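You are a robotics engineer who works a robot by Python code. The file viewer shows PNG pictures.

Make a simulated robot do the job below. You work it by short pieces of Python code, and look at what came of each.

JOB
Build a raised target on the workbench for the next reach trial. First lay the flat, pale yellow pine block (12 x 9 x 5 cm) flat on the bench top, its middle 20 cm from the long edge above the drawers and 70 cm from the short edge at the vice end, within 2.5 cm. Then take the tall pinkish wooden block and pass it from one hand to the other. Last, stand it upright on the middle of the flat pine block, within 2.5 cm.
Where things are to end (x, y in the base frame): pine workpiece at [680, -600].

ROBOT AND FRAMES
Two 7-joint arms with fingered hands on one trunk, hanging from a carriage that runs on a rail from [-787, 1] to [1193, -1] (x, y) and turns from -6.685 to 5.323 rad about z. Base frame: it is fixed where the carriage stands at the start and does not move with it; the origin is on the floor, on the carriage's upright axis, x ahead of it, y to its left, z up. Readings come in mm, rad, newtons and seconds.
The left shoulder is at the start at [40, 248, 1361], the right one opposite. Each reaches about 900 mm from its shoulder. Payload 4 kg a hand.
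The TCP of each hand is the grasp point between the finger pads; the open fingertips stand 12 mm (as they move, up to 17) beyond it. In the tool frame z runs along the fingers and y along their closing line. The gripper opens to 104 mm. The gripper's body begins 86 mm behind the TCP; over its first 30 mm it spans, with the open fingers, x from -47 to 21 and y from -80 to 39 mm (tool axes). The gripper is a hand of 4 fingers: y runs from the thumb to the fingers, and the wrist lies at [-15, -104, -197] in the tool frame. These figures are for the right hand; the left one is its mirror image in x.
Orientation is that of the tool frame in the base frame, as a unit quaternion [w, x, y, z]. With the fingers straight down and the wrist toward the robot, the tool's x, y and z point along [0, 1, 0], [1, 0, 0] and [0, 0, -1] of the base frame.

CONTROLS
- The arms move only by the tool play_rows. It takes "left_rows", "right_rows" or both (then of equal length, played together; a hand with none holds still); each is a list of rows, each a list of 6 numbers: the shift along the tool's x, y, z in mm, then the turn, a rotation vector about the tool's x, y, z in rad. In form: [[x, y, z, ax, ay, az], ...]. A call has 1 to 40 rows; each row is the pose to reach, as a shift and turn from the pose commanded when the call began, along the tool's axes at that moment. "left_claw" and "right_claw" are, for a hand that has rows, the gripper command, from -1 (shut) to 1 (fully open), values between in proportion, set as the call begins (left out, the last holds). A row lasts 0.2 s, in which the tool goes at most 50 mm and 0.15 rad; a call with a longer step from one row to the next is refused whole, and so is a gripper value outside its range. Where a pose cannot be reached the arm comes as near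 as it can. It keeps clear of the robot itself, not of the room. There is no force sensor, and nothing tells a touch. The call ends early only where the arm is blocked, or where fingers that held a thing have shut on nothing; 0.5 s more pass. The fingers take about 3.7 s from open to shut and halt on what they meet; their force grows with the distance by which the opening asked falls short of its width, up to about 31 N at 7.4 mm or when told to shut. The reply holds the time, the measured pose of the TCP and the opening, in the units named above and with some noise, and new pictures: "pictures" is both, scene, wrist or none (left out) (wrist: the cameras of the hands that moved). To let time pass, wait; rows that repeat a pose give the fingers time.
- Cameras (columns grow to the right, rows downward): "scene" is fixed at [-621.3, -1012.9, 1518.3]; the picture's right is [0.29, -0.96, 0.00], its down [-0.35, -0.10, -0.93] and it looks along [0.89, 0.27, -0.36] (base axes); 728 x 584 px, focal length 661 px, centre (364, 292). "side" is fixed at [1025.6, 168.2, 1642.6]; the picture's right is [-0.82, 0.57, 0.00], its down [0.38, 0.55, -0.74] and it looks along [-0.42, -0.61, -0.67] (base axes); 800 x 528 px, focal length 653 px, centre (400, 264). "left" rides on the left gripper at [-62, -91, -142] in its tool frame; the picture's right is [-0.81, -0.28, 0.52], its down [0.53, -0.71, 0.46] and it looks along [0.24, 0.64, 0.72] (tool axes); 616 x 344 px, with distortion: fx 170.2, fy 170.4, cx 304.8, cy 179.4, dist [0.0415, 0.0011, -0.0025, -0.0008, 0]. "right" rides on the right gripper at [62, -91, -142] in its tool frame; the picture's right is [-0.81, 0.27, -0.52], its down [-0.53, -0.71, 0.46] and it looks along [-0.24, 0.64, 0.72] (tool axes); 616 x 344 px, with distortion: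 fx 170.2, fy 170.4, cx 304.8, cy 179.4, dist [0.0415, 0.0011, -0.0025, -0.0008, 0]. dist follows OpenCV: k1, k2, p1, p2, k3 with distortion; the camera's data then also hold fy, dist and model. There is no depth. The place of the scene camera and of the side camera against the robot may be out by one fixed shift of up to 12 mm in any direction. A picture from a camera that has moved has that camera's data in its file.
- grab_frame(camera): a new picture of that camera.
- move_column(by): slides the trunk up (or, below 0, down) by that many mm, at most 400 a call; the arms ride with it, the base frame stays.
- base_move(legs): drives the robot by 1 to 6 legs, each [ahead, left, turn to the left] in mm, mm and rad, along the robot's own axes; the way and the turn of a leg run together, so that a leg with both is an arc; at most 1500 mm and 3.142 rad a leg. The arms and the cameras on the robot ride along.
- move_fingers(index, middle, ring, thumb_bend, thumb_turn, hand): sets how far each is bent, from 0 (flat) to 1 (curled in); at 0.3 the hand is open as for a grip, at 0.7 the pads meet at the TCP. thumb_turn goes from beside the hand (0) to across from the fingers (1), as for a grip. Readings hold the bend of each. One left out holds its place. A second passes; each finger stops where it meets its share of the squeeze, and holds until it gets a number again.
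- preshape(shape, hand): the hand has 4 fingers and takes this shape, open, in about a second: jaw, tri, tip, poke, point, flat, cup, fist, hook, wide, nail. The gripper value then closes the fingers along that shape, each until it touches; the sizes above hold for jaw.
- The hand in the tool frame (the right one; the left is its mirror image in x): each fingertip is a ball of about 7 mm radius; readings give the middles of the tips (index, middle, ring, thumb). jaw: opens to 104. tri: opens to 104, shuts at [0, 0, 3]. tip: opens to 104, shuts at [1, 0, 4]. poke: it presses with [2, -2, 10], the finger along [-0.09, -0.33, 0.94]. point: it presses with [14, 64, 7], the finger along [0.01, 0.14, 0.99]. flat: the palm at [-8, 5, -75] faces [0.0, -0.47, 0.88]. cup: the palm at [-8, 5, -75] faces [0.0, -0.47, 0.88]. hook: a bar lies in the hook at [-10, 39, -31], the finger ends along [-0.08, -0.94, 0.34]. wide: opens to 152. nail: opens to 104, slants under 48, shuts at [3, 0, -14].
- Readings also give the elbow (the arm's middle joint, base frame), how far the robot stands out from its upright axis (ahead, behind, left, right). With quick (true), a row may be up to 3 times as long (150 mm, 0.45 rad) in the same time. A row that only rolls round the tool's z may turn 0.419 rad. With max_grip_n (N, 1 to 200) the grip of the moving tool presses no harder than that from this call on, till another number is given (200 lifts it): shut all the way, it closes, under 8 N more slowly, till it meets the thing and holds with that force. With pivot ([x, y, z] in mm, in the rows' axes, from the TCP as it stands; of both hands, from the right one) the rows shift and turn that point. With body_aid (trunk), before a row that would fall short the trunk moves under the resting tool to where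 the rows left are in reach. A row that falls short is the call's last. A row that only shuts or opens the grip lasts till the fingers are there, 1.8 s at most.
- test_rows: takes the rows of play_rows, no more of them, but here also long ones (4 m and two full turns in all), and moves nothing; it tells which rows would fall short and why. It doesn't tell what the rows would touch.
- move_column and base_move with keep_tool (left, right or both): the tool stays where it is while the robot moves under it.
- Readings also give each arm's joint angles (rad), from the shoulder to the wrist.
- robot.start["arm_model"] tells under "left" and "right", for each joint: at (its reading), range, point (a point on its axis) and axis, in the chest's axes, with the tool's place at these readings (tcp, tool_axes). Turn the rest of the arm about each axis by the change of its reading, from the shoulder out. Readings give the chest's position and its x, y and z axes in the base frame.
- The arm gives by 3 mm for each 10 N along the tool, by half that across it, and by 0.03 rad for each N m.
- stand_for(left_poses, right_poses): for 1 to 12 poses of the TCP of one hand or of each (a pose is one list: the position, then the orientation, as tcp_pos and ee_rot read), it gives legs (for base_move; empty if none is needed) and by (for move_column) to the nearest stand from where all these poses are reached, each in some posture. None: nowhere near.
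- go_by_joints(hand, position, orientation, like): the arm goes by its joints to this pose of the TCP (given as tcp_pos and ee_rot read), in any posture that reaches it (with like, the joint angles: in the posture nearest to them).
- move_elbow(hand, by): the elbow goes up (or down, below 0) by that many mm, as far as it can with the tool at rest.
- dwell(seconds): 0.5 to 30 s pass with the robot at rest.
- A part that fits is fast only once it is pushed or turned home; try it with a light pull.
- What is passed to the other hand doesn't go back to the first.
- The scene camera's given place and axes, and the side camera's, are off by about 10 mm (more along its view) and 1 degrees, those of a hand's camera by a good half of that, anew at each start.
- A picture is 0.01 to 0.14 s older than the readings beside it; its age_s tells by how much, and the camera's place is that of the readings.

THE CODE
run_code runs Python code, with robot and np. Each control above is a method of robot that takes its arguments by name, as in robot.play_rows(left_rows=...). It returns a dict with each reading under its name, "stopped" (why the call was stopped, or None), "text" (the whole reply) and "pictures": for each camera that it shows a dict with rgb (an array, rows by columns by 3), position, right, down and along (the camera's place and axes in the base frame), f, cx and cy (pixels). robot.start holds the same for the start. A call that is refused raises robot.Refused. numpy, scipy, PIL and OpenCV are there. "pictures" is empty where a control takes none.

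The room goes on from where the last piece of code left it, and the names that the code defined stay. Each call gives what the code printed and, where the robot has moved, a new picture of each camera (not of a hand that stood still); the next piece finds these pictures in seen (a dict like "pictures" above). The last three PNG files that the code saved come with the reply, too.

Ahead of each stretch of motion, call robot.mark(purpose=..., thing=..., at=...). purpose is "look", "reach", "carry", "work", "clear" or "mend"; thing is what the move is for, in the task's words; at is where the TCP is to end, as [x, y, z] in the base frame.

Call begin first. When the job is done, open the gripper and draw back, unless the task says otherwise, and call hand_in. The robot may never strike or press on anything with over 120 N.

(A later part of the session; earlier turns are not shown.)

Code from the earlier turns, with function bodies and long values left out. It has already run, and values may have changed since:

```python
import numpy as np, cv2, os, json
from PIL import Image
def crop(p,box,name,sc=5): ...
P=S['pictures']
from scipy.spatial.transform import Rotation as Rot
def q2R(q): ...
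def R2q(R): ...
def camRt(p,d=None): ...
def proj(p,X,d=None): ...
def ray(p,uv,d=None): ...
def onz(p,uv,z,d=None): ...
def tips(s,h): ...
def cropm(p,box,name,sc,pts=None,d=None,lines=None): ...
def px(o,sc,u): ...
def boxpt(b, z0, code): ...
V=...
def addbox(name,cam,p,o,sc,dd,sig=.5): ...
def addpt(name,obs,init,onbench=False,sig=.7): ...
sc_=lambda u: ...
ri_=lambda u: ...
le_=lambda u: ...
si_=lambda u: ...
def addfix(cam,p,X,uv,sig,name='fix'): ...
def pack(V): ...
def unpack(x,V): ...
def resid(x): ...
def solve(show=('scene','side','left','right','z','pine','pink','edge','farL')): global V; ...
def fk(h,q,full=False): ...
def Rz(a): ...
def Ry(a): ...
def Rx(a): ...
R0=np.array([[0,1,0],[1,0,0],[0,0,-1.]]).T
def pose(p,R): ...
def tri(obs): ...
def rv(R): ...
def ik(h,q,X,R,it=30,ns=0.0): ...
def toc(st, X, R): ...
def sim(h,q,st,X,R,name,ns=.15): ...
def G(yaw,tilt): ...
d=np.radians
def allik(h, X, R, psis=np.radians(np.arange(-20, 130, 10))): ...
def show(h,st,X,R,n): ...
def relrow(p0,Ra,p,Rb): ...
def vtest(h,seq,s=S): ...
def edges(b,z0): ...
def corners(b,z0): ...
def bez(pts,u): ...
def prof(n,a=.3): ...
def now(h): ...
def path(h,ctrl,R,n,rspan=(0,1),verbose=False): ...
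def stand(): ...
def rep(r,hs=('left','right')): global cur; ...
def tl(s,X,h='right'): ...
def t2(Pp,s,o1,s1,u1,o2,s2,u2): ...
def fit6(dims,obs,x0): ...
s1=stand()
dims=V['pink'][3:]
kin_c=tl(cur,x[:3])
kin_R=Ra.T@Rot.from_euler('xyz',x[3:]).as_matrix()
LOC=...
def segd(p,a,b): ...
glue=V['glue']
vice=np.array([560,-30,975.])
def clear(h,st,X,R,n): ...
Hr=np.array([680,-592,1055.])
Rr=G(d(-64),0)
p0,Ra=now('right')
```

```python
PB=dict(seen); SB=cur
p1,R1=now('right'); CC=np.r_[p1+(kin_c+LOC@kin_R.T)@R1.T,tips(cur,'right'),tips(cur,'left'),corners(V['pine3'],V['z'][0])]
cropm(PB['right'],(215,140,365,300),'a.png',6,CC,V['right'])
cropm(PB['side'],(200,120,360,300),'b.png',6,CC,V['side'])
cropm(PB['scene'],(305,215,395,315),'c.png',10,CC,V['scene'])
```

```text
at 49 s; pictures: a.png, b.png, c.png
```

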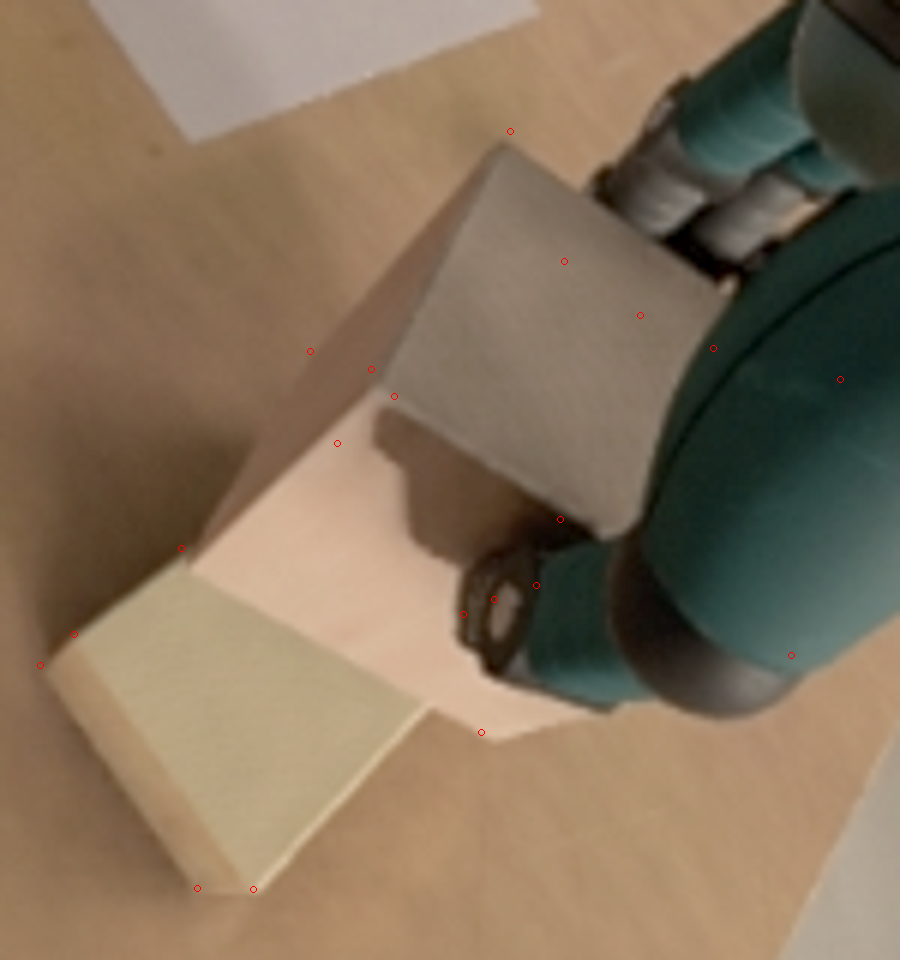

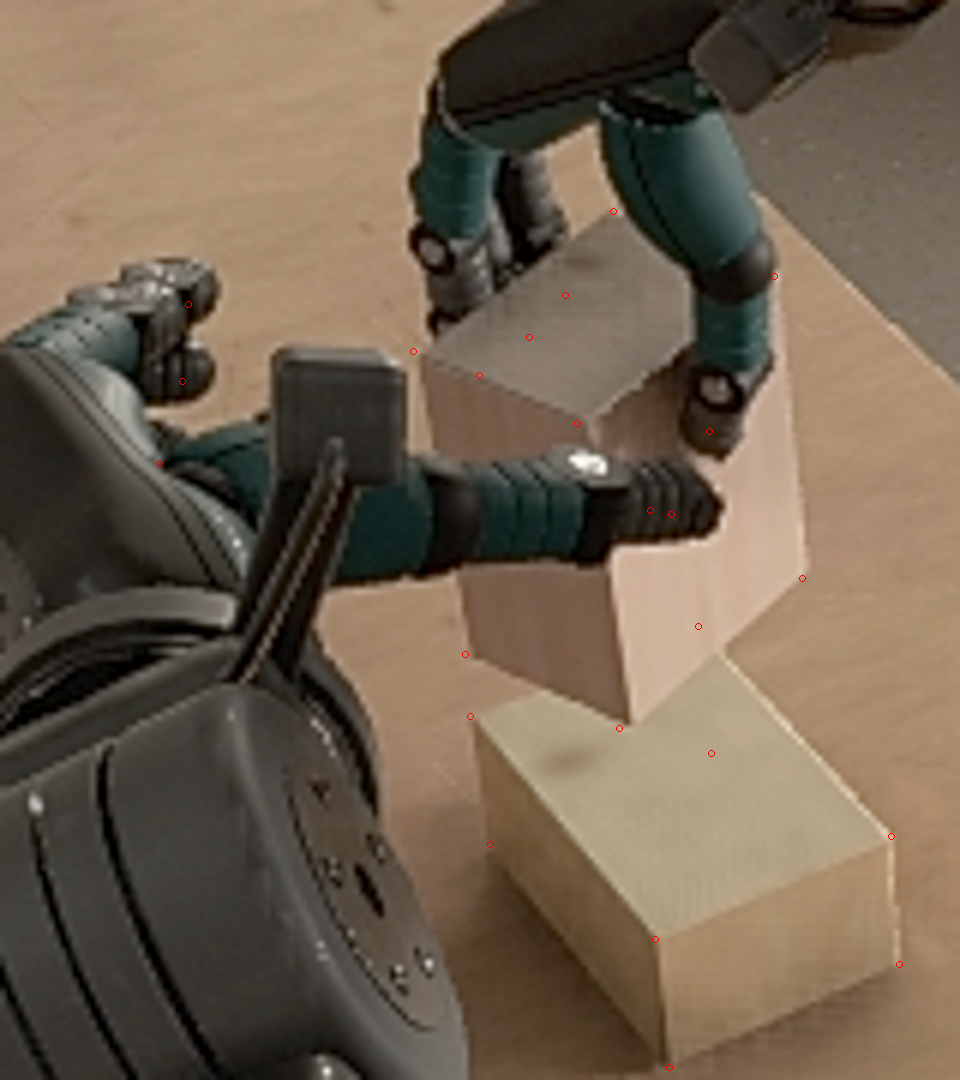

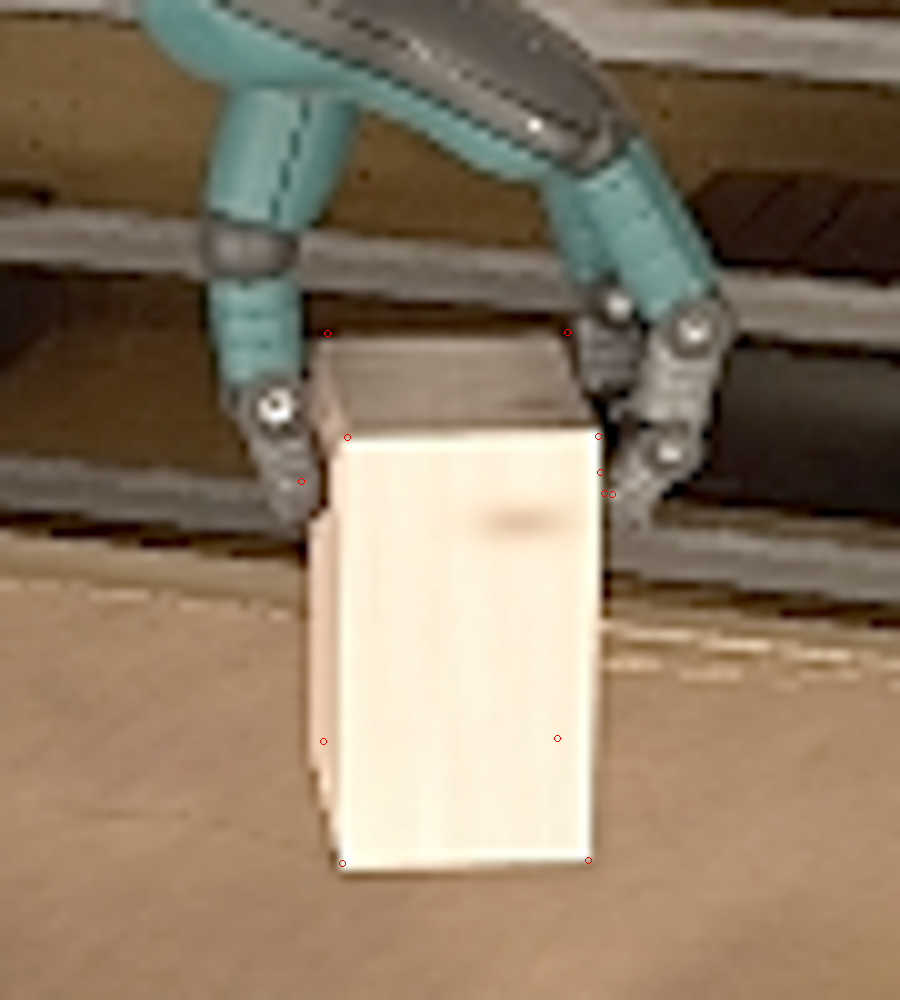

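```python
xb=fit6(dims,[('right',PB['right'],(215,140),6,dict(tfL=(503,139),tnL=(376,388),bnL=(187,567),bnR=(494,742))),('side',PB['side'],(200,120),6,dict(tnL=(588,424),tfL=(420,354),bfL=(473,654),bnL=(631,727),bnR=(808,572),tfR=(614,212))),('scene',PB['scene'],(305,215),10,dict(tnR=(341,438),tfR=(601,433),bnR=(340,869),bfR=(591,862),tnL=(315,340),tfL=(561,335)))],[690,-590,1025,0,0,d(-68)])
Rb=Rot.from_euler('xyz',xb[3:]).as_matrix(); print('in right',tl(cur,xb[:3]))
GL=Rb@G(0,d(70)); L=xb[:3]+Rb@[-1.5,14,-7.5]; print(L)
print('right tips in block',((tips(cur,'right')-xb[:3])@Rb+[0,0,48.5]).round())
print('left tips in block',((L+np.array(cur['left_fingertips'])@GL.T-xb[:3])@Rb+[0,0,48.5]).round())
sv=Rb[:,1]; preL=L+58*sv+[0,0,6]
rows=path('left',[L+125*sv+[0,0,25],preL],GL,9,(0,.8),True)
p0,Ra=now('left')
print(robot.test_rows(left_rows=rows+[relrow(p0,Ra,L,GL)])['text'])
for i in(2,4,5,6,8): clear('left',stand(),p0+Ra@rows[i][:3],GL,str(i))
```

```text
centre [ 688.  -591.6 1026. ] rpy deg [ -1.    1.  -66.5] rms px 0.29
in right [-4.4  2.8 29.3]
[ 700.00778748 -584.51985637 1018.30450769]
right tips in block [[ 34.  12.  73.]
 [ 32.  -6.  74.]
 [ 32. -21.  78.]
 [-33.   2.  75.]]
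left tips in block [[ 56.   9.  46.]
 [ 58.  13.  29.]
 [ 58.  23.  15.]
 [-61.  12.  40.]]
[ 803. -433. 1180.] 0.05
[ 804. -445. 1163.] 0.17
[ 805. -465. 1137.] 0.35
[ 803. -485. 1110.] 0.53
[ 799. -506. 1083.] 0.72
[ 791. -527. 1058.] 0.9
[ 776. -546. 1037.] 1.0
[ 761. -558. 1026.] 1.0
[ 753. -561. 1023.] 1.0
left len 228 max step 34.0 mm 0.015 rad
every row is in reach
left fingertips at the last pose, as now bent (base frame): [[719.0, -639.0, 1023.0], [723.0, -638.0, 1006.0], [732.0, -635.0, 992.0], [675.0, -531.0, 1020.0]]
   2 0: g202 v206 m0.45 j6 -1.32 | 20: g175 v286 m0.59 j6 -1.06 | 40: g160 v358 m0.59 j6 -0.79 | 60: g166 v403 m0.59 j6 -0.52 | 80: g189 v418 m0.59 j6 -0.25
   4 0: g201 v209 m0.45 j6 -1.19 | 20: g171 v282 m0.72 j6 -0.95 | 40: g146 v349 m0.80 j6 -0.70 | 60: g142 v395 m0.80 j6 -0.45 | 80: g161 v416 m0.53 j6 -0.22
   5 0: g208 v211 m0.44 j6 -1.12 | 20: g175 v280 m0.70 j6 -0.89 | 40: g146 v344 m0.90 j6 -0.65 | 60: g137 v390 m0.90 j6 -0.41 | 80: g154 v413 m0.35 j6 -0.21
   6 0: g219 v212 m0.44 j6 -1.04 | 20: g185 v277 m0.69 j6 -0.83 | 40: g152 v339 m0.93 j6 -0.60 | 60: g138 v384 m0.97 j6 -0.37 | 80: g153 v410 m0.16 j6 -0.19
   8 0: g235 v209 m0.42 j6 -0.97 | 20: g198 v272 m0.67 j6 -0.76 | 40: g163 v334 m0.90 j6 -0.54 | 60: g145 v380 m0.95 j6 -0.32 | 80: g157 v407 m-0.01 j6 -0.16
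at 49 s; pictures: scene, side
```

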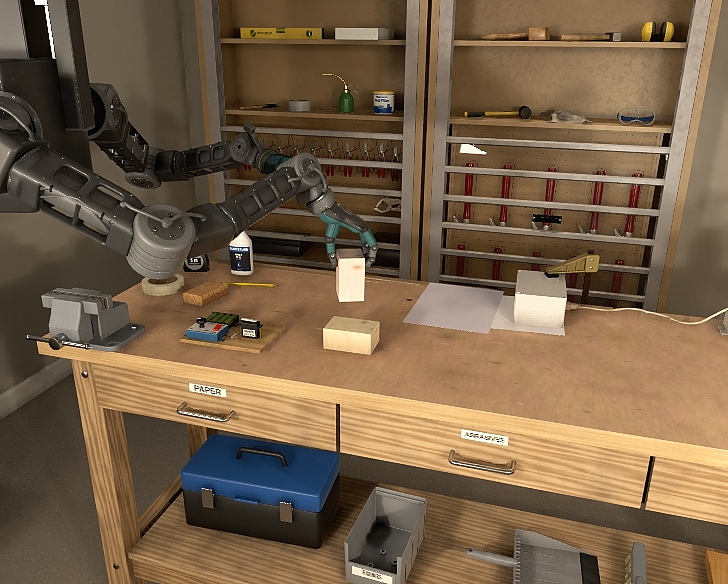

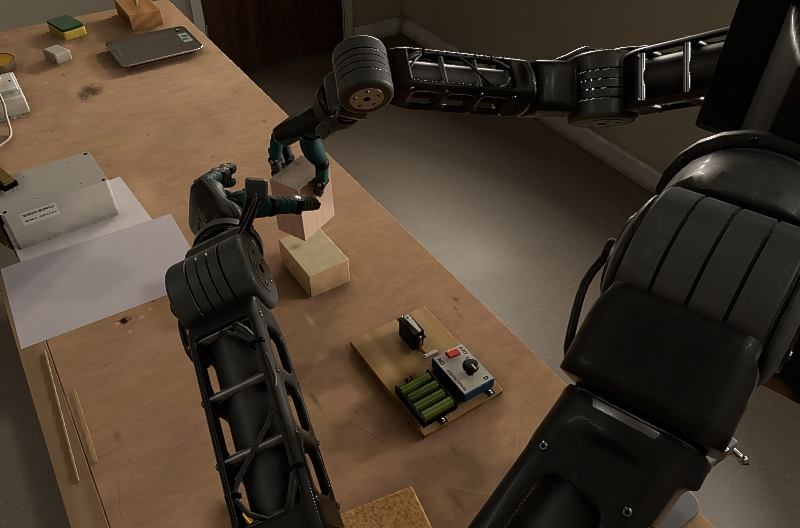

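```python
robot.mark(purpose='reach',thing='tall pinkish block (handover to the left hand)',at=L.round().tolist())
rows=path('left',[L+150*sv+[0,0,35],L+95*sv+[0,0,0],L],GL,13,(0,.6))
p0,Ra=now('left')
print(np.array([(p0+Ra@r[:3]-L)@Rb for r in rows]).round().tolist())
t=robot.test_rows(left_rows=rows)['text']; print(t)
if t.startswith('every'):
    rep(robot.play_rows(left_rows=rows,left_claw=0.6),['left'])
    e=(now('left')[0]-L)@Rb; print('err',e.round(1))
    if cur['stopped'] is None and np.abs(e).max()<4:
        rep(robot.play_rows(left_rows=[[0]*6],left_claw=-1,max_grip_n=17))
PC={c:robot.grab_frame(camera=c)['pictures'][c] for c in('right','left','side','scene')}; SC=cur
CC=np.r_[xb[:3]+LOC@Rb.T,tips(cur,'right'),tips(cur,'left')]
cropm(PC['right'],(170,130,365,310),'a.png',5,CC,V['right'])
cropm(PC['side'],(220,120,360,280),'b.png',6,CC,V['side'])
cropm(PC['left'],(230,130,410,310),'c.png',5,CC,V['left'])
```

```text
left len 294 max step 30.3 mm 0.014 rad
[[-102.0, 154.0, 165.0], [-94.0, 153.0, 154.0], [-80.0, 152.0, 137.0], [-64.0, 148.0, 113.0], [-47.0, 142.0, 89.0], [-31.0, 133.0, 65.0], [-18.0, 118.0, 42.0], [-8.0, 97.0, 23.0], [-2.0, 70.0, 10.0], [-0.0, 42.0, 3.0], [-0.0, 20.0, 1.0], [-0.0, 6.0, 0.0], [-0.0, 0.0, 0.0]]
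every row is in reach
left fingertips at the last pose, as now bent (base frame): [[719.0, -639.0, 1023.0], [723.0, -638.0, 1006.0], [732.0, -635.0, 992.0], [675.0, -531.0, 1020.0]]
stopped: None clock 52.8 base [457.5, -0.8, -1.264] [459.6, -0.9, 1360.3]
  left_tcp_pos [700.7, -585.0, 1019.0]
  left_ee_rot [0.113, 0.796, 0.171, -0.57]
  left_grip_width 85.0
  left_bend [0.38, 0.38, 0.38, 0.37, 0.98]
  left_fingertips [[-5.9, 48.8, 4.1], [10.8, 47.7, 3.8], [27.3, 50.0, -0.5], [-0.4, -49.6, 2.7]]
  left_joint angles [0.368, 0.387, -0.497, 1.442, 1.389, -0.497, 0.445]
  left_elbow [854.6, -59.8, 1083.0]
  left joints allow a turn about the tool's z of [0.0, -2.443]
err [0.7 0.4 0.7]
stopped: None clock 55.7 base [457.5, -0.8, -1.264] [459.6, -0.9, 1360.3]
  left_tcp_pos [700.4, -583.7, 1019.4]
  left_ee_rot [0.113, 0.796, 0.171, -0.57]
  left_grip_width 49.0
  left_bend [0.5, 0.5, 0.5, 0.53, 1.0]
  left_fingertips [[-6.0, 32.2, 3.9], [10.2, 34.3, 4.2], [27.8, 33.6, 0.1], [0.3, -30.9, 2.7]]
  left_joint angles [0.368, 0.387, -0.497, 1.445, 1.386, -0.497, 0.45]
  left_elbow [854.6, -59.8, 1083.0]
  right_tcp_pos [690.3, -587.0, 1055.6]
  right_ee_rot [-0.001, 0.973, 0.231, -0.001]
  right_grip_width 58.1
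  right_bend [0.44, 0.49, 0.48, 0.53, 1.0]
  right_fingertips [[6.3, 37.6, 5.9], [-12.0, 35.3, 4.5], [-27.5, 34.7, 0.9], [0.1, -29.8, 2.5]]
  right_joint angles [0.981, 0.134, -1.052, 1.363, 0.421, -1.356, 0.827]
  right_elbow [302.8, -383.6, 1193.2]
  left joints allow a turn about the tool's z of [0.0, -2.443]
at 56 s; pictures: scene, left, side, a.png, b.png, c.png
```

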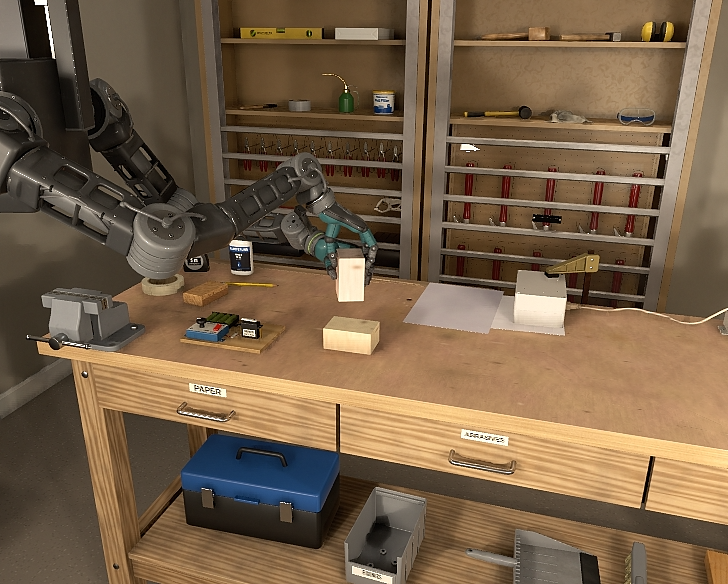

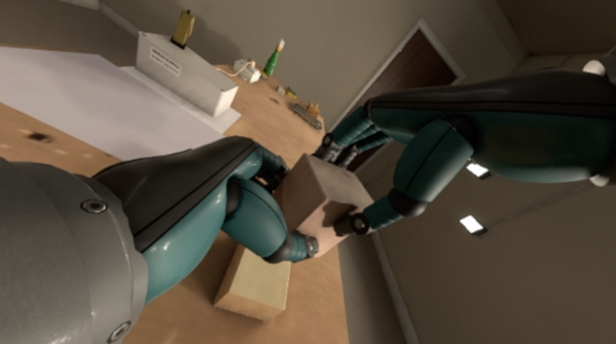

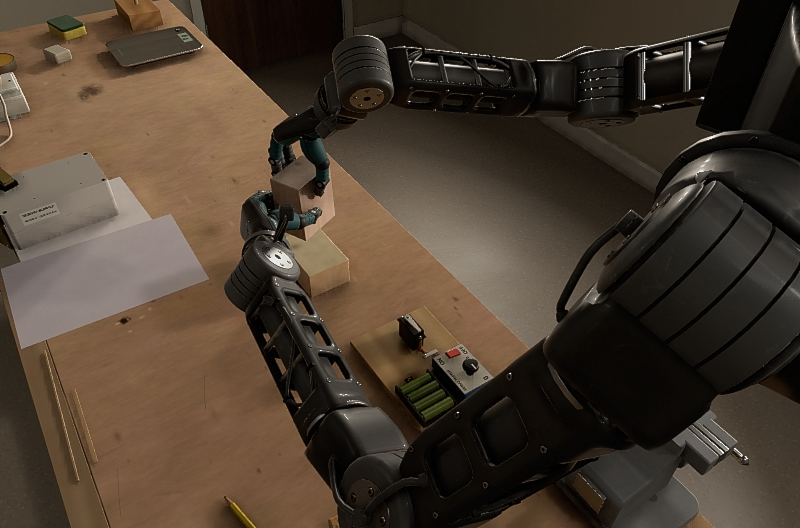

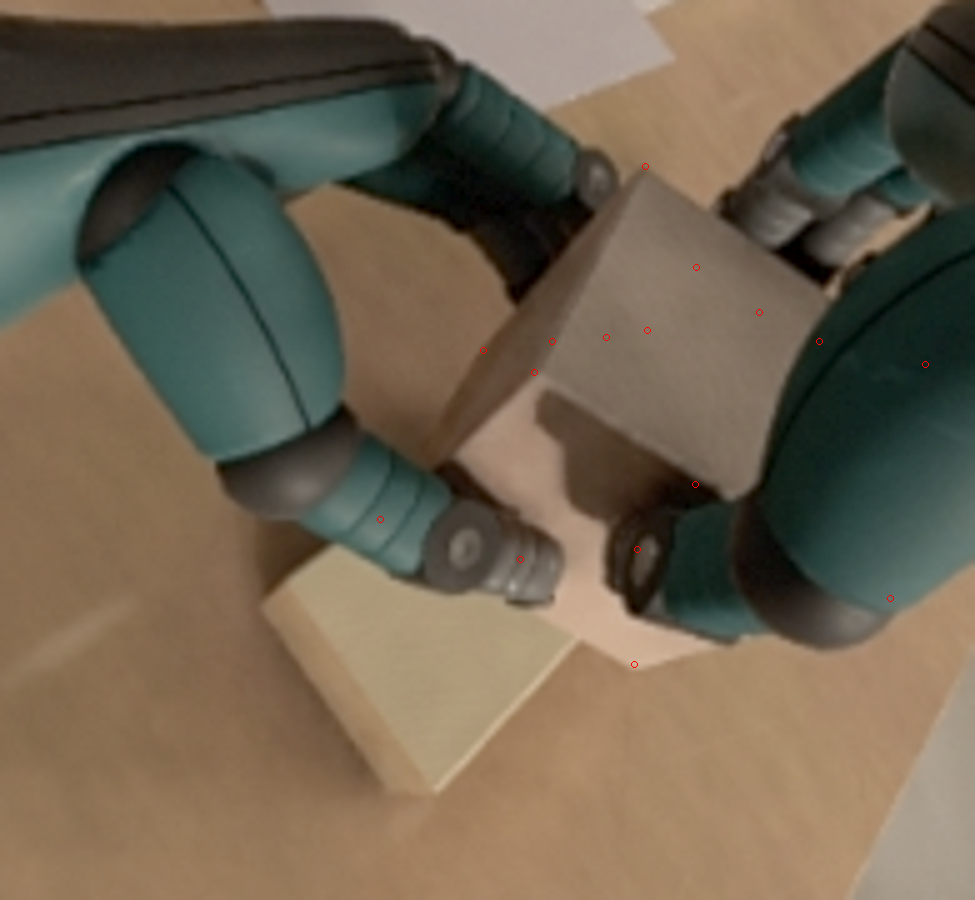

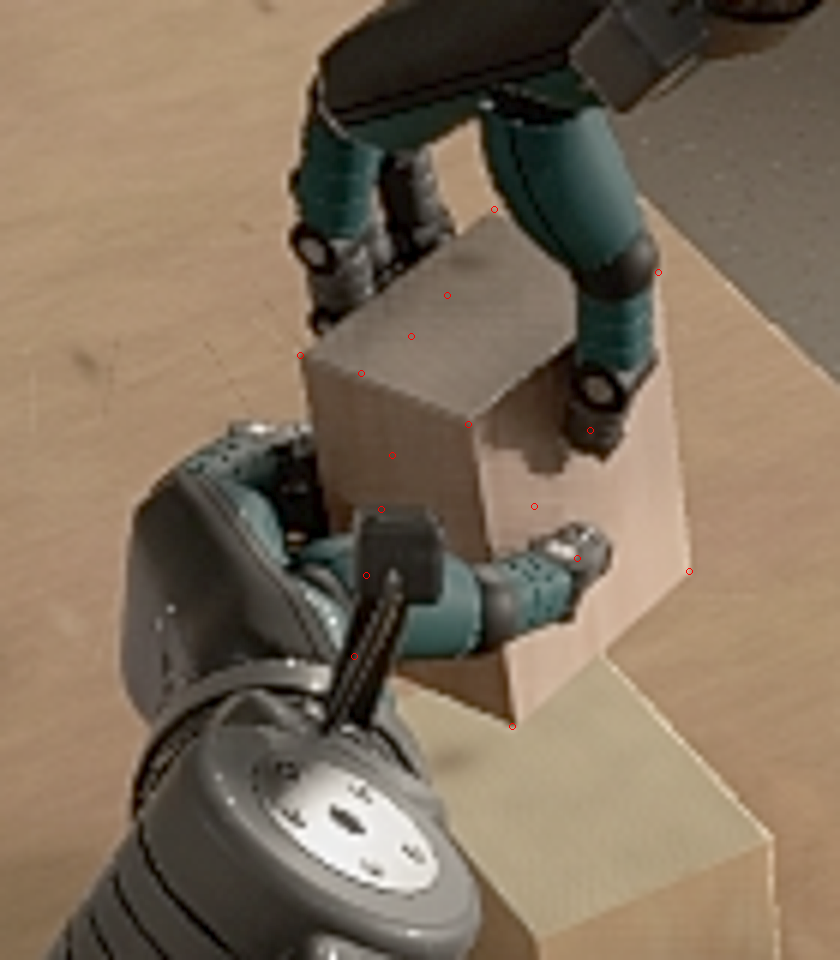

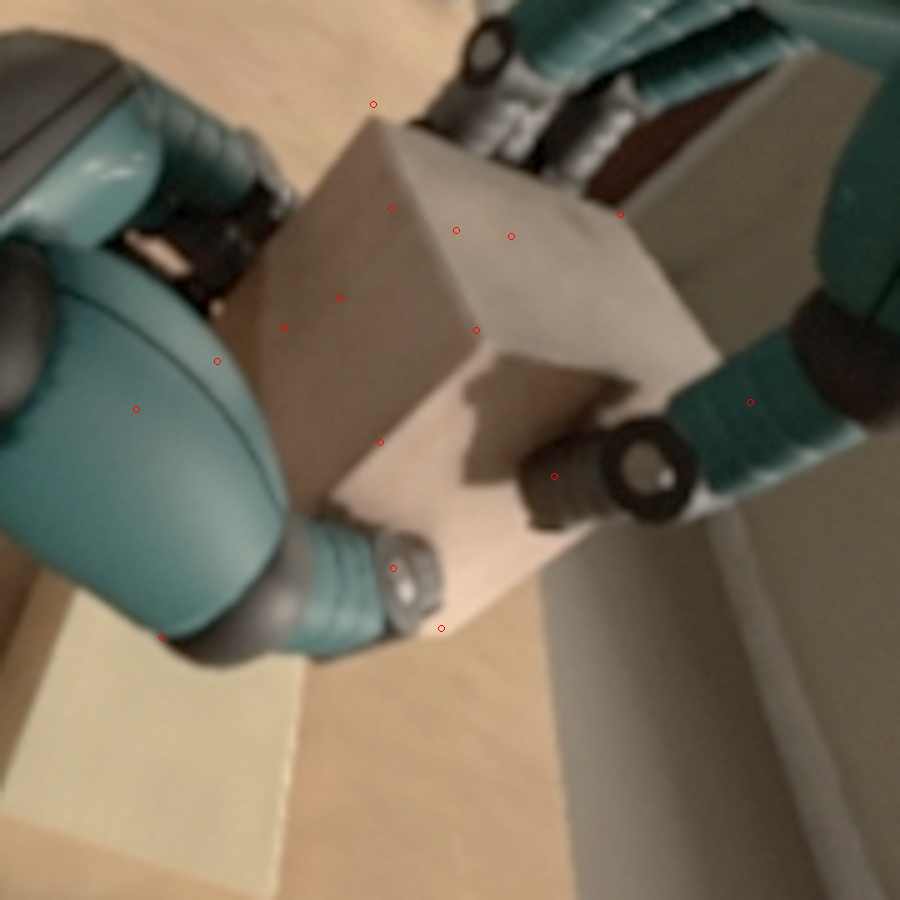

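```python
robot.mark(purpose='clear',thing='tall pinkish block',at=[500,-590,1160])
rep(robot.play_rows(right_rows=[[0]*6],right_claw=0.8))
if cur['right_grip_width']>80:
    p0,Ra=now('right')
    rows=path('right',[p0+[-10,0,75],p0+[-80,-5,100],[500,-590,1160]],Ra,9)
    t=robot.test_rows(right_rows=rows)['text']; print(t)
    if t.startswith('every'): rep(robot.play_rows(right_rows=rows))
PD={c:robot.grab_frame(camera=c)['pictures'][c] for c in('right','left','side','scene')}; SD=cur
CC=np.r_[xb[:3]+LOC@Rb.T,tips(cur,'left')]
cropm(PD['scene'],(305,225,395,315),'a.png',10,CC,V['scene'])
cropm(PD['side'],(240,140,360,260),'b.png',8,CC,V['side'])
cropm(PD['left'],(230,130,410,310),'c.png',5,CC,V['left'])
```

```text
stopped: None clock 57.2 base [457.5, -0.8, -1.264] [459.6, -0.9, 1360.3]
  left_tcp_pos [700.3, -583.5, 1018.9]
  left_ee_rot [0.112, 0.796, 0.171, -0.57]
  left_grip_width 48.5
  left_bend [0.5, 0.5, 0.5, 0.53, 1.0]
  left_fingertips [[-4.8, 32.9, 3.4], [11.0, 33.3, 3.9], [27.6, 32.8, 0.1], [0.3, -30.9, 2.7]]
  left_joint angles [0.368, 0.387, -0.497, 1.443, 1.386, -0.497, 0.449]
  left_elbow [854.6, -59.8, 1083.0]
  right_tcp_pos [690.2, -586.8, 1055.5]
  right_ee_rot [0.0, 0.973, 0.231, -0.001]
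  right_grip_width 94.8
  right_bend [0.34, 0.34, 0.34, 0.35, 0.98]
  right_fingertips [[5.5, 52.1, 5.4], [-10.6, 54.4, 3.8], [-26.6, 54.5, -0.1], [0.0, -54.5, 2.8]]
  right_joint angles [0.979, 0.136, -1.054, 1.365, 0.419, -1.354, 0.827]
  right_elbow [302.8, -383.6, 1193.2]
  right joints allow a turn about the tool's z of [1.396, -1.745]
right len 238 max step 35.4 mm 0.000 rad
every row is in reach
right fingertips at the last pose, as now bent (base frame): [[527.0, -634.0, 1154.0], [514.0, -644.0, 1156.0], [500.0, -652.0, 1160.0], [474.0, -542.0, 1157.0]]
stopped: None clock 59.5 base [457.6, -0.8, -1.264] [459.6, -0.9, 1360.5]
  left_tcp_pos [700.4, -582.8, 1018.7]
  left_ee_rot [0.112, 0.796, 0.171, -0.57]
  left_grip_width 47.8
  left_bend [0.5, 0.5, 0.5, 0.55, 1.0]
  left_fingertips [[-6.6, 32.9, 3.8], [11.0, 33.3, 3.9], [27.6, 32.8, 0.1], [0.3, -30.9, 2.7]]
  left_joint angles [0.368, 0.387, -0.497, 1.443, 1.388, -0.497, 0.447]
  left_elbow [854.6, -59.8, 1083.0]
  right_tcp_pos [498.4, -590.1, 1158.9]
  right_ee_rot [0.001, 0.973, 0.231, -0.001]
  right_grip_width 94.7
  right_bend [0.35, 0.34, 0.34, 0.35, 0.98]
  right_fingertips [[6.2, 49.4, 4.8], [-10.6, 54.4, 3.8], [-26.6, 54.5, -0.1], [0.0, -54.5, 2.8]]
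  right_joint angles [0.909, 0.623, -0.785, 1.913, 0.691, -1.566, 0.703]
  right_elbow [138.4, -387.2, 1209.7]
  right joints allow a turn about the tool's z of [2.443, -3.491]
at 60 s; pictures: scene, right, side, a.png, b.png, c.png
```

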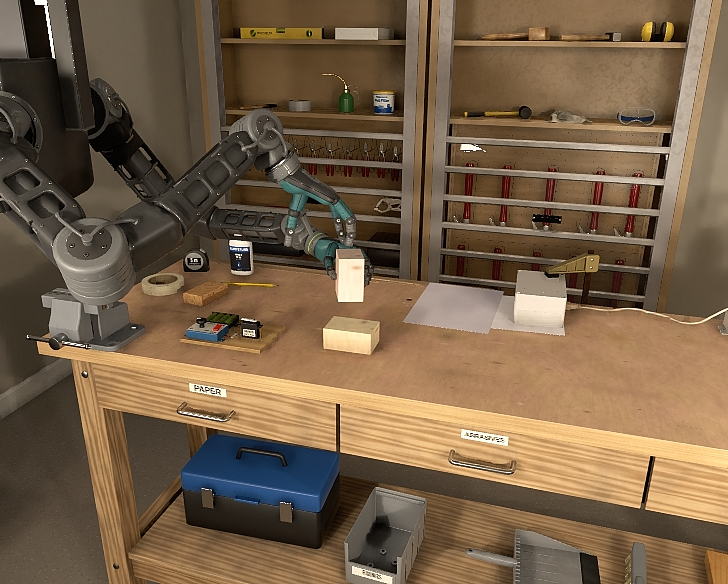

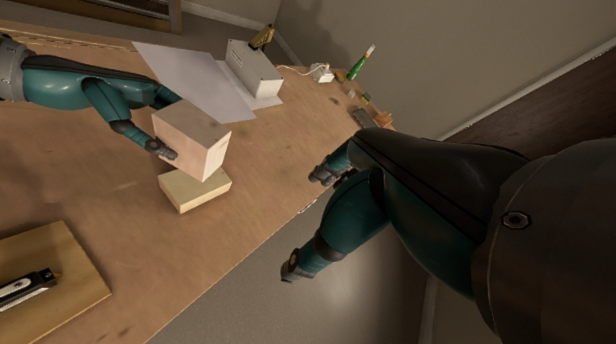

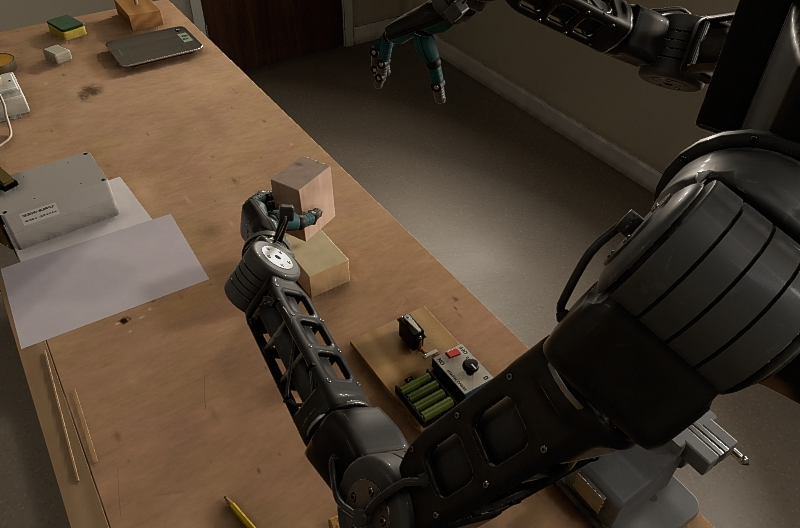

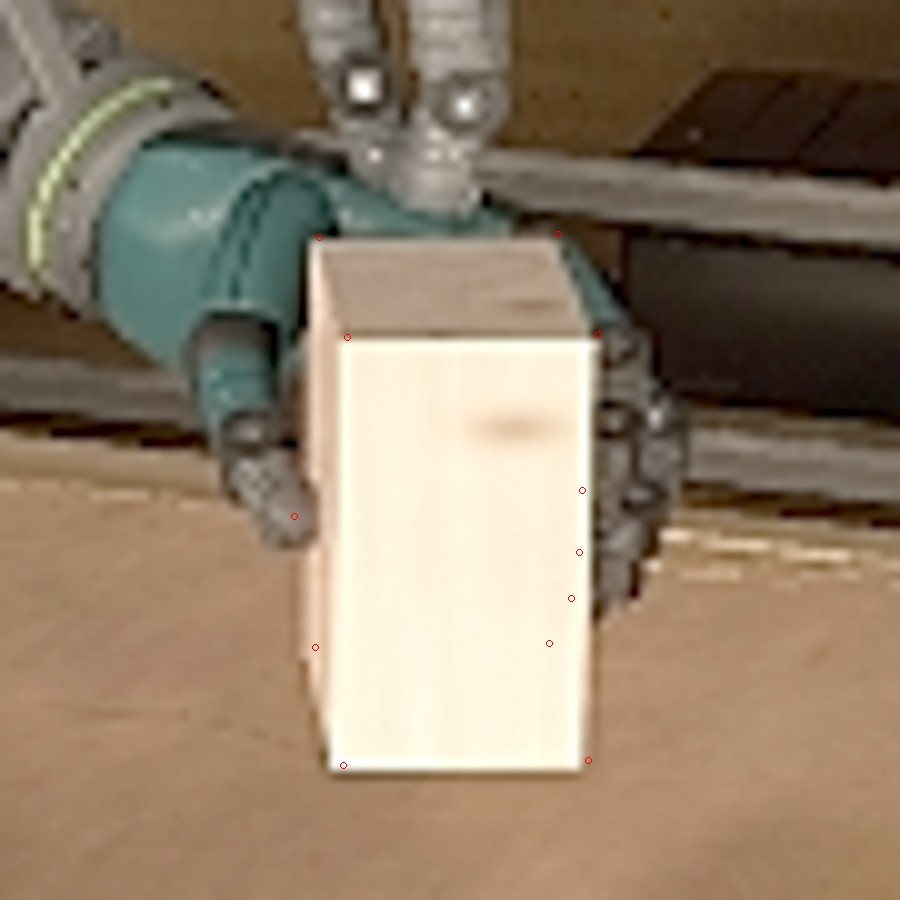

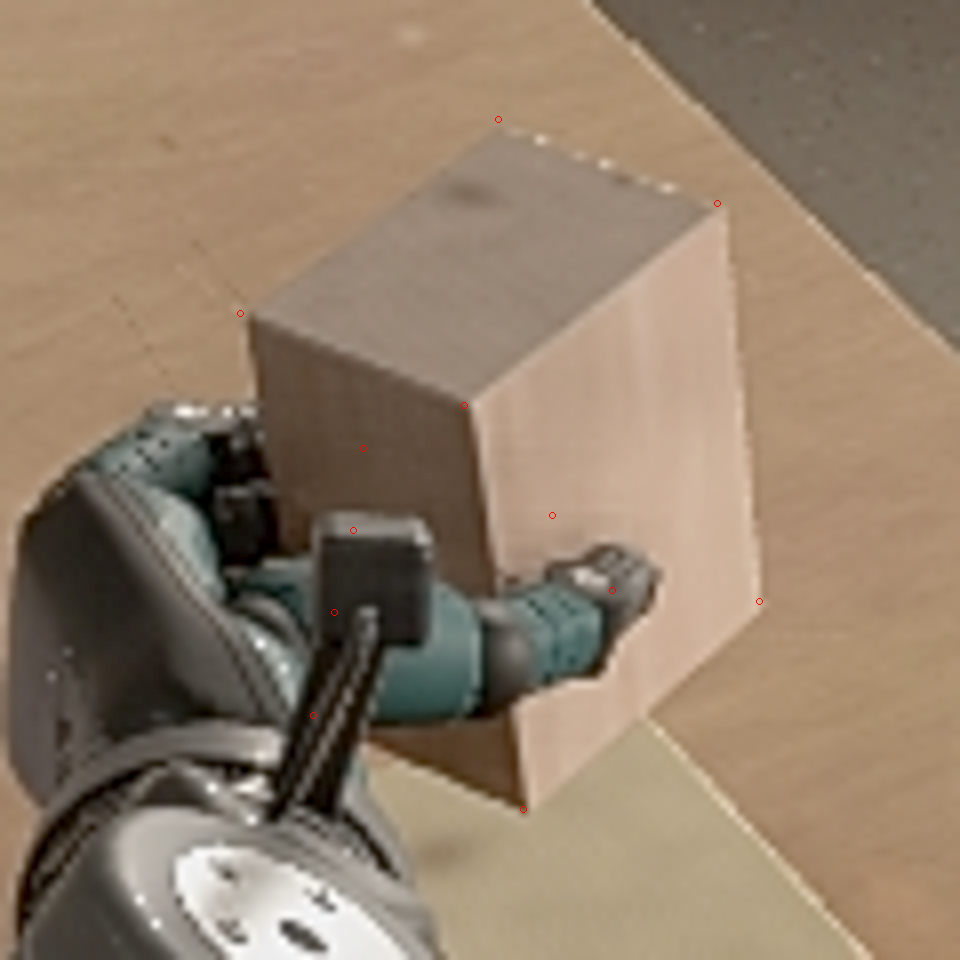

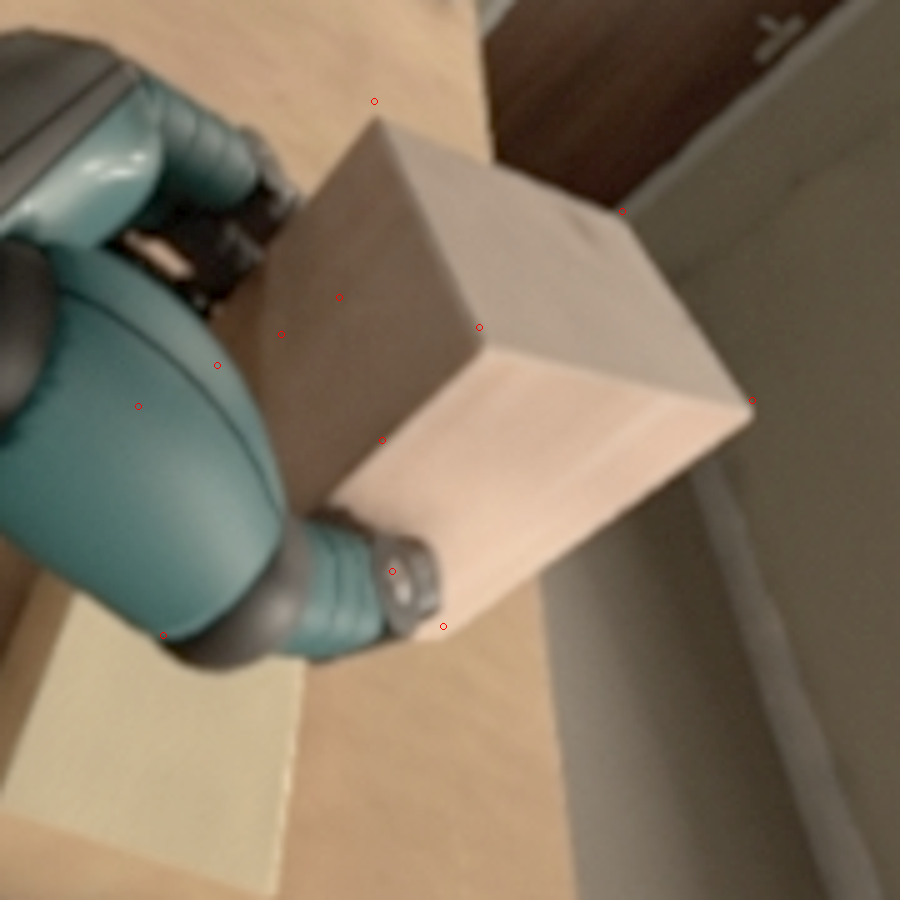

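```python
xd=fit6(dims,[('side',PD['side'],(240,140),8,dict(tnL=(472,405),tfL=(246,315),tfR=(503,124),tnR=(724,207),bnL=(530,813),bnR=(764,604))),('scene',PD['scene'],(305,225),10,dict(tnR=(340,340),tfR=(598,339),bnR=(332,771),bfR=(582,769),tnL=(309,241),tfL=(556,238)))],xb)
Rd=Rot.from_euler('xyz',xd[3:]).as_matrix(); p0,Ra=now('left')
lin_c=Ra.T@(xd[:3]-p0); lin_R=Ra.T@Rd
pn=V['pine3']; goal=np.r_[pn[:2],V['z'][0]+pn[5]+dims[2]/2-0.5]
RL=Rz(pn[2]-np.pi/2)@lin_R.T; TL=goal-RL@lin_c; print(goal,TL)
rows=path('left',[TL+[0,0,45],TL+[0,0,25],TL],RL,10,(0,.75))
t=robot.test_rows(left_rows=rows+[relrow(p0,Ra,TL+[70,10,30],RL),relrow(p0,Ra,TL+[110,70,190],RL)])['text']; print(t)
if t.startswith('every'):
    robot.mark(purpose='carry',thing='tall pinkish block',at=TL.round().tolist())
    rep(robot.play_rows(left_rows=rows),['left'])
PE={c:robot.grab_frame(camera=c)['pictures'][c] for c in('right','left','side','scene')}; SE=cur
CC=np.r_[goal+LOC@Rz(pn[2]-np.pi/2).T,corners(pn,V['z'][0])]
cropm(PE['scene'],(305,270,395,360),'a.png',10,CC,V['scene'])
cropm(PE['side'],(250,180,370,300),'b.png',8,CC,V['side'])
cropm(PE['right'],(120,110,250,225),'c.png',7,CC,V['right'])
```

```text
centre [ 687.1 -590.5 1025.5] rpy deg [ -0.7   1.3 -66.3] rms px 0.24
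[ 678.51441096 -598.81347267  958.02333511] [ 693.8087389  -597.05303458  951.378232  ]
left len 70 max step 9.4 mm 0.072 rad
every row is in reach
left fingertips at the last pose, as now bent (base frame): [[798.0, -562.0, 1146.0], [804.0, -562.0, 1130.0], [814.0, -562.0, 1116.0], [801.0, -498.0, 1141.0]]
stopped: None clock 61.8 base [457.5, -0.8, -1.264] [459.7, -0.9, 1360.5]
  left_tcp_pos [694.1, -597.4, 953.6]
  left_ee_rot [0.005, 0.816, 0.001, -0.577]
  left_grip_width 47.9
  left_bend [0.5, 0.5, 0.51, 0.55, 1.0]
  left_fingertips [[-4.6, 32.8, 3.8], [11.0, 33.3, 3.9], [27.6, 32.8, 0.1], [0.6, -32.4, 3.9]]
  left_joint angles [0.696, 0.152, -0.41, 0.642, 1.813, -1.03, -0.393]
  left_elbow [812.2, -171.0, 1132.0]
  left joints allow a turn about the tool's z of [0.175, -1.571]
at 62 s; pictures: scene, left, side, a.png, b.png, c.png
```

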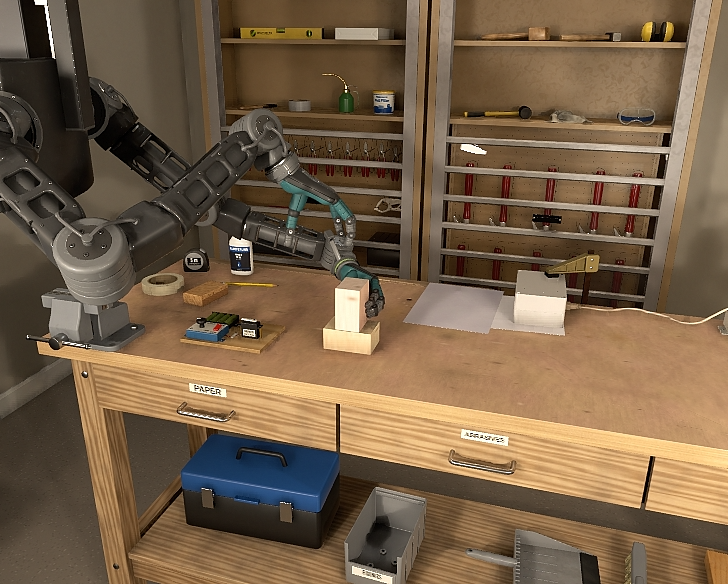

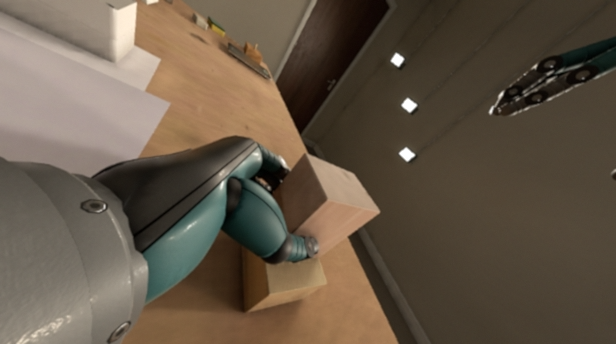

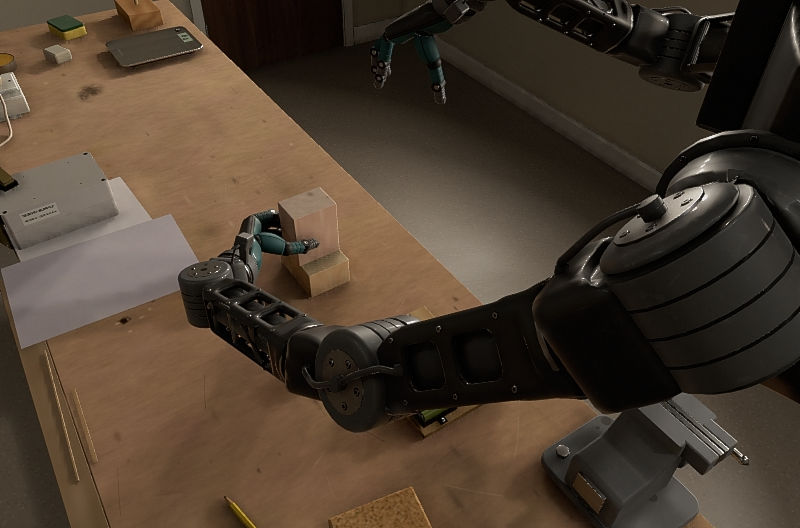

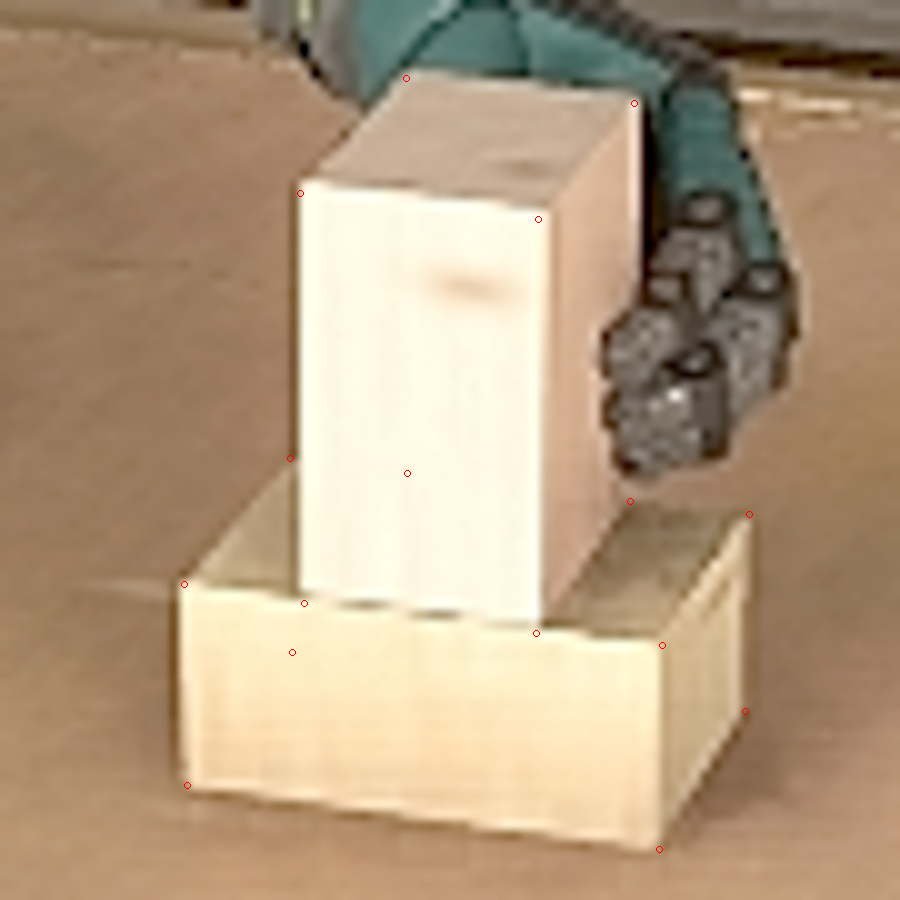

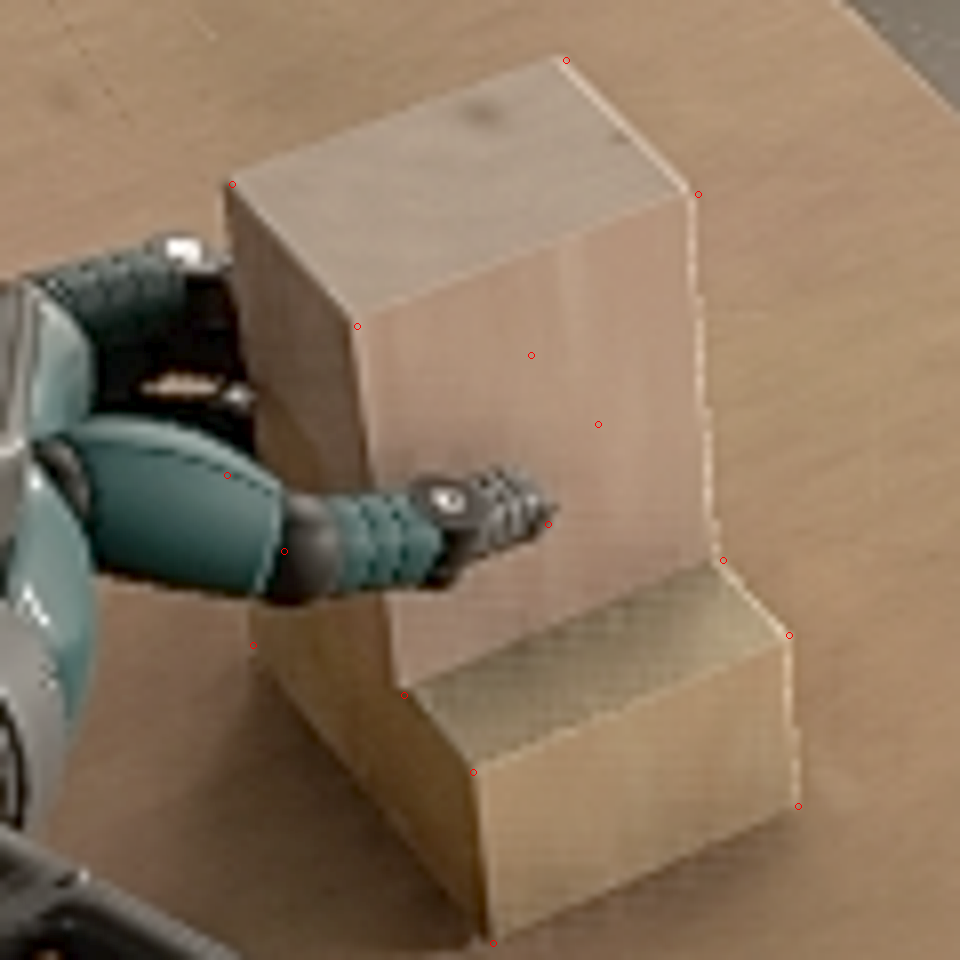

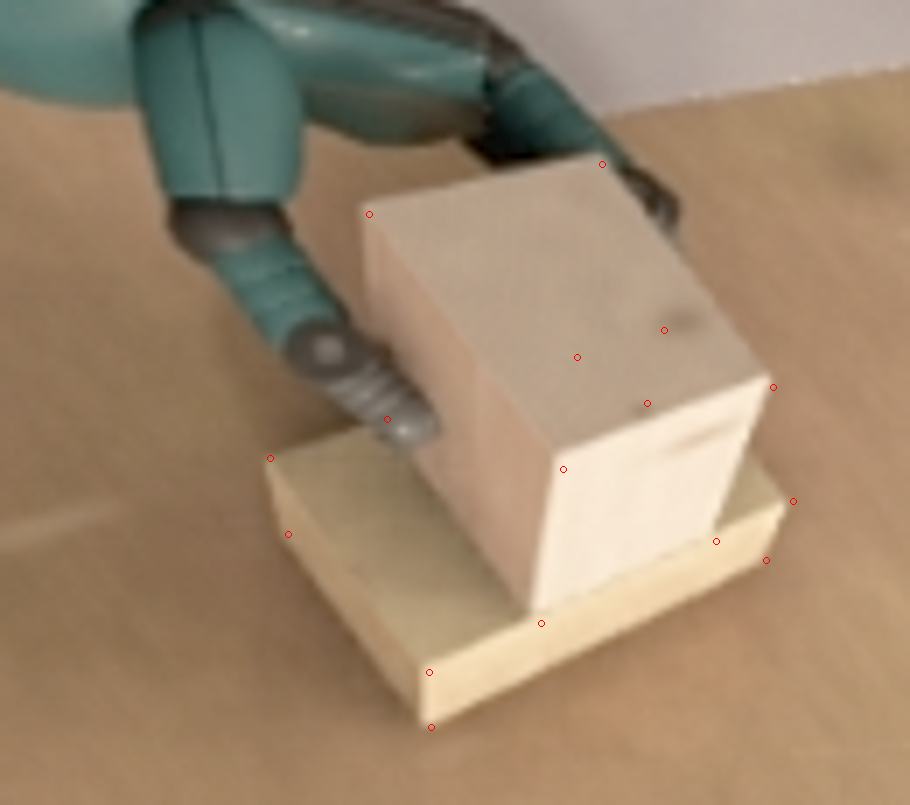

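```python
p0,Ra=now('left'); end=p0+[115,80,170]
robot.mark(purpose='clear',thing='tall pinkish block',at=end.round().tolist())
rep(robot.play_rows(left_rows=[[0]*6],left_claw=0.9),['left'])
if cur['left_grip_width']>85:
    rows=path('left',[p0+[90,0,20],p0+[130,10,60],end],Ra,11)
    print(np.array([Ra@r[:3] for r in rows]).round().tolist())
    t=robot.test_rows(left_rows=rows)['text']; print(t)
    if t.startswith('every'): rep(robot.play_rows(left_rows=rows),['left'])
PF={c:robot.grab_frame(camera=c)['pictures'][c] for c in('right','left','side','scene')}
cropm(PF['scene'],(305,270,395,360),'a.png',10,CC,V['scene'])
cropm(PF['side'],(250,180,370,300),'b.png',8,CC,V['side'])
Image.fromarray(np.r_[P['scene']['rgb'][200:380],PF['scene']['rgb'][200:380]]).resize((1456,720),Image.BICUBIC).save('c.png')
```

```text
stopped: None clock 63.1 base [457.5, -0.8, -1.264] [459.6, -1.0, 1360.5]
  left_tcp_pos [693.7, -597.4, 953.3]
  left_ee_rot [0.004, 0.817, 0.001, -0.577]
  left_grip_width 96.1
  left_bend [0.33, 0.32, 0.32, 0.33, 0.98]
  left_fingertips [[-5.9, 55.9, 4.2], [10.5, 56.9, 3.8], [28.3, 56.7, -0.1], [0.4, -57.1, 2.5]]
  left_joint angles [0.696, 0.152, -0.41, 0.642, 1.813, -1.028, -0.393]
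  left_elbow [813.0, -169.0, 1131.2]
  left joints allow a turn about the tool's z of [0.175, -1.571]
left len 254 max step 30.9 mm 0.000 rad
[[7.0, 0.0, 2.0], [23.0, 0.0, 6.0], [47.0, 2.0, 15.0], [74.0, 5.0, 29.0], [96.0, 13.0, 50.0], [110.0, 25.0, 75.0], [117.0, 39.0, 101.0], [119.0, 54.0, 128.0], [118.0, 68.0, 150.0], [116.0, 77.0, 164.0], [116.0, 80.0, 170.0]]
every row is in reach
left fingertips at the last pose, as now bent (base frame): [[803.0, -574.0, 1127.0], [809.0, -575.0, 1111.0], [818.0, -575.0, 1096.0], [806.0, -461.0, 1121.0]]
stopped: None clock 65.7 base [457.5, -0.8, -1.264] [459.7, -0.9, 1360.4]
  left_tcp_pos [807.9, -519.2, 1122.2]
  left_ee_rot [0.004, 0.818, 0.002, -0.576]
  left_grip_width 96.0
  left_bend [0.33, 0.32, 0.32, 0.33, 0.98]
  left_fingertips [[-5.8, 56.4, 3.1], [10.5, 56.9, 3.8], [28.3, 56.7, -0.1], [0.4, -57.1, 2.5]]
  left_joint angles [0.536, 0.593, -0.328, 1.354, 1.861, -1.127, 0.115]
  left_elbow [922.9, -70.3, 1140.7]
  left joints allow a turn about the tool's z of [1.222, -2.269]
at 66 s; pictures: scene, left, side, a.png, b.png, c.png
```

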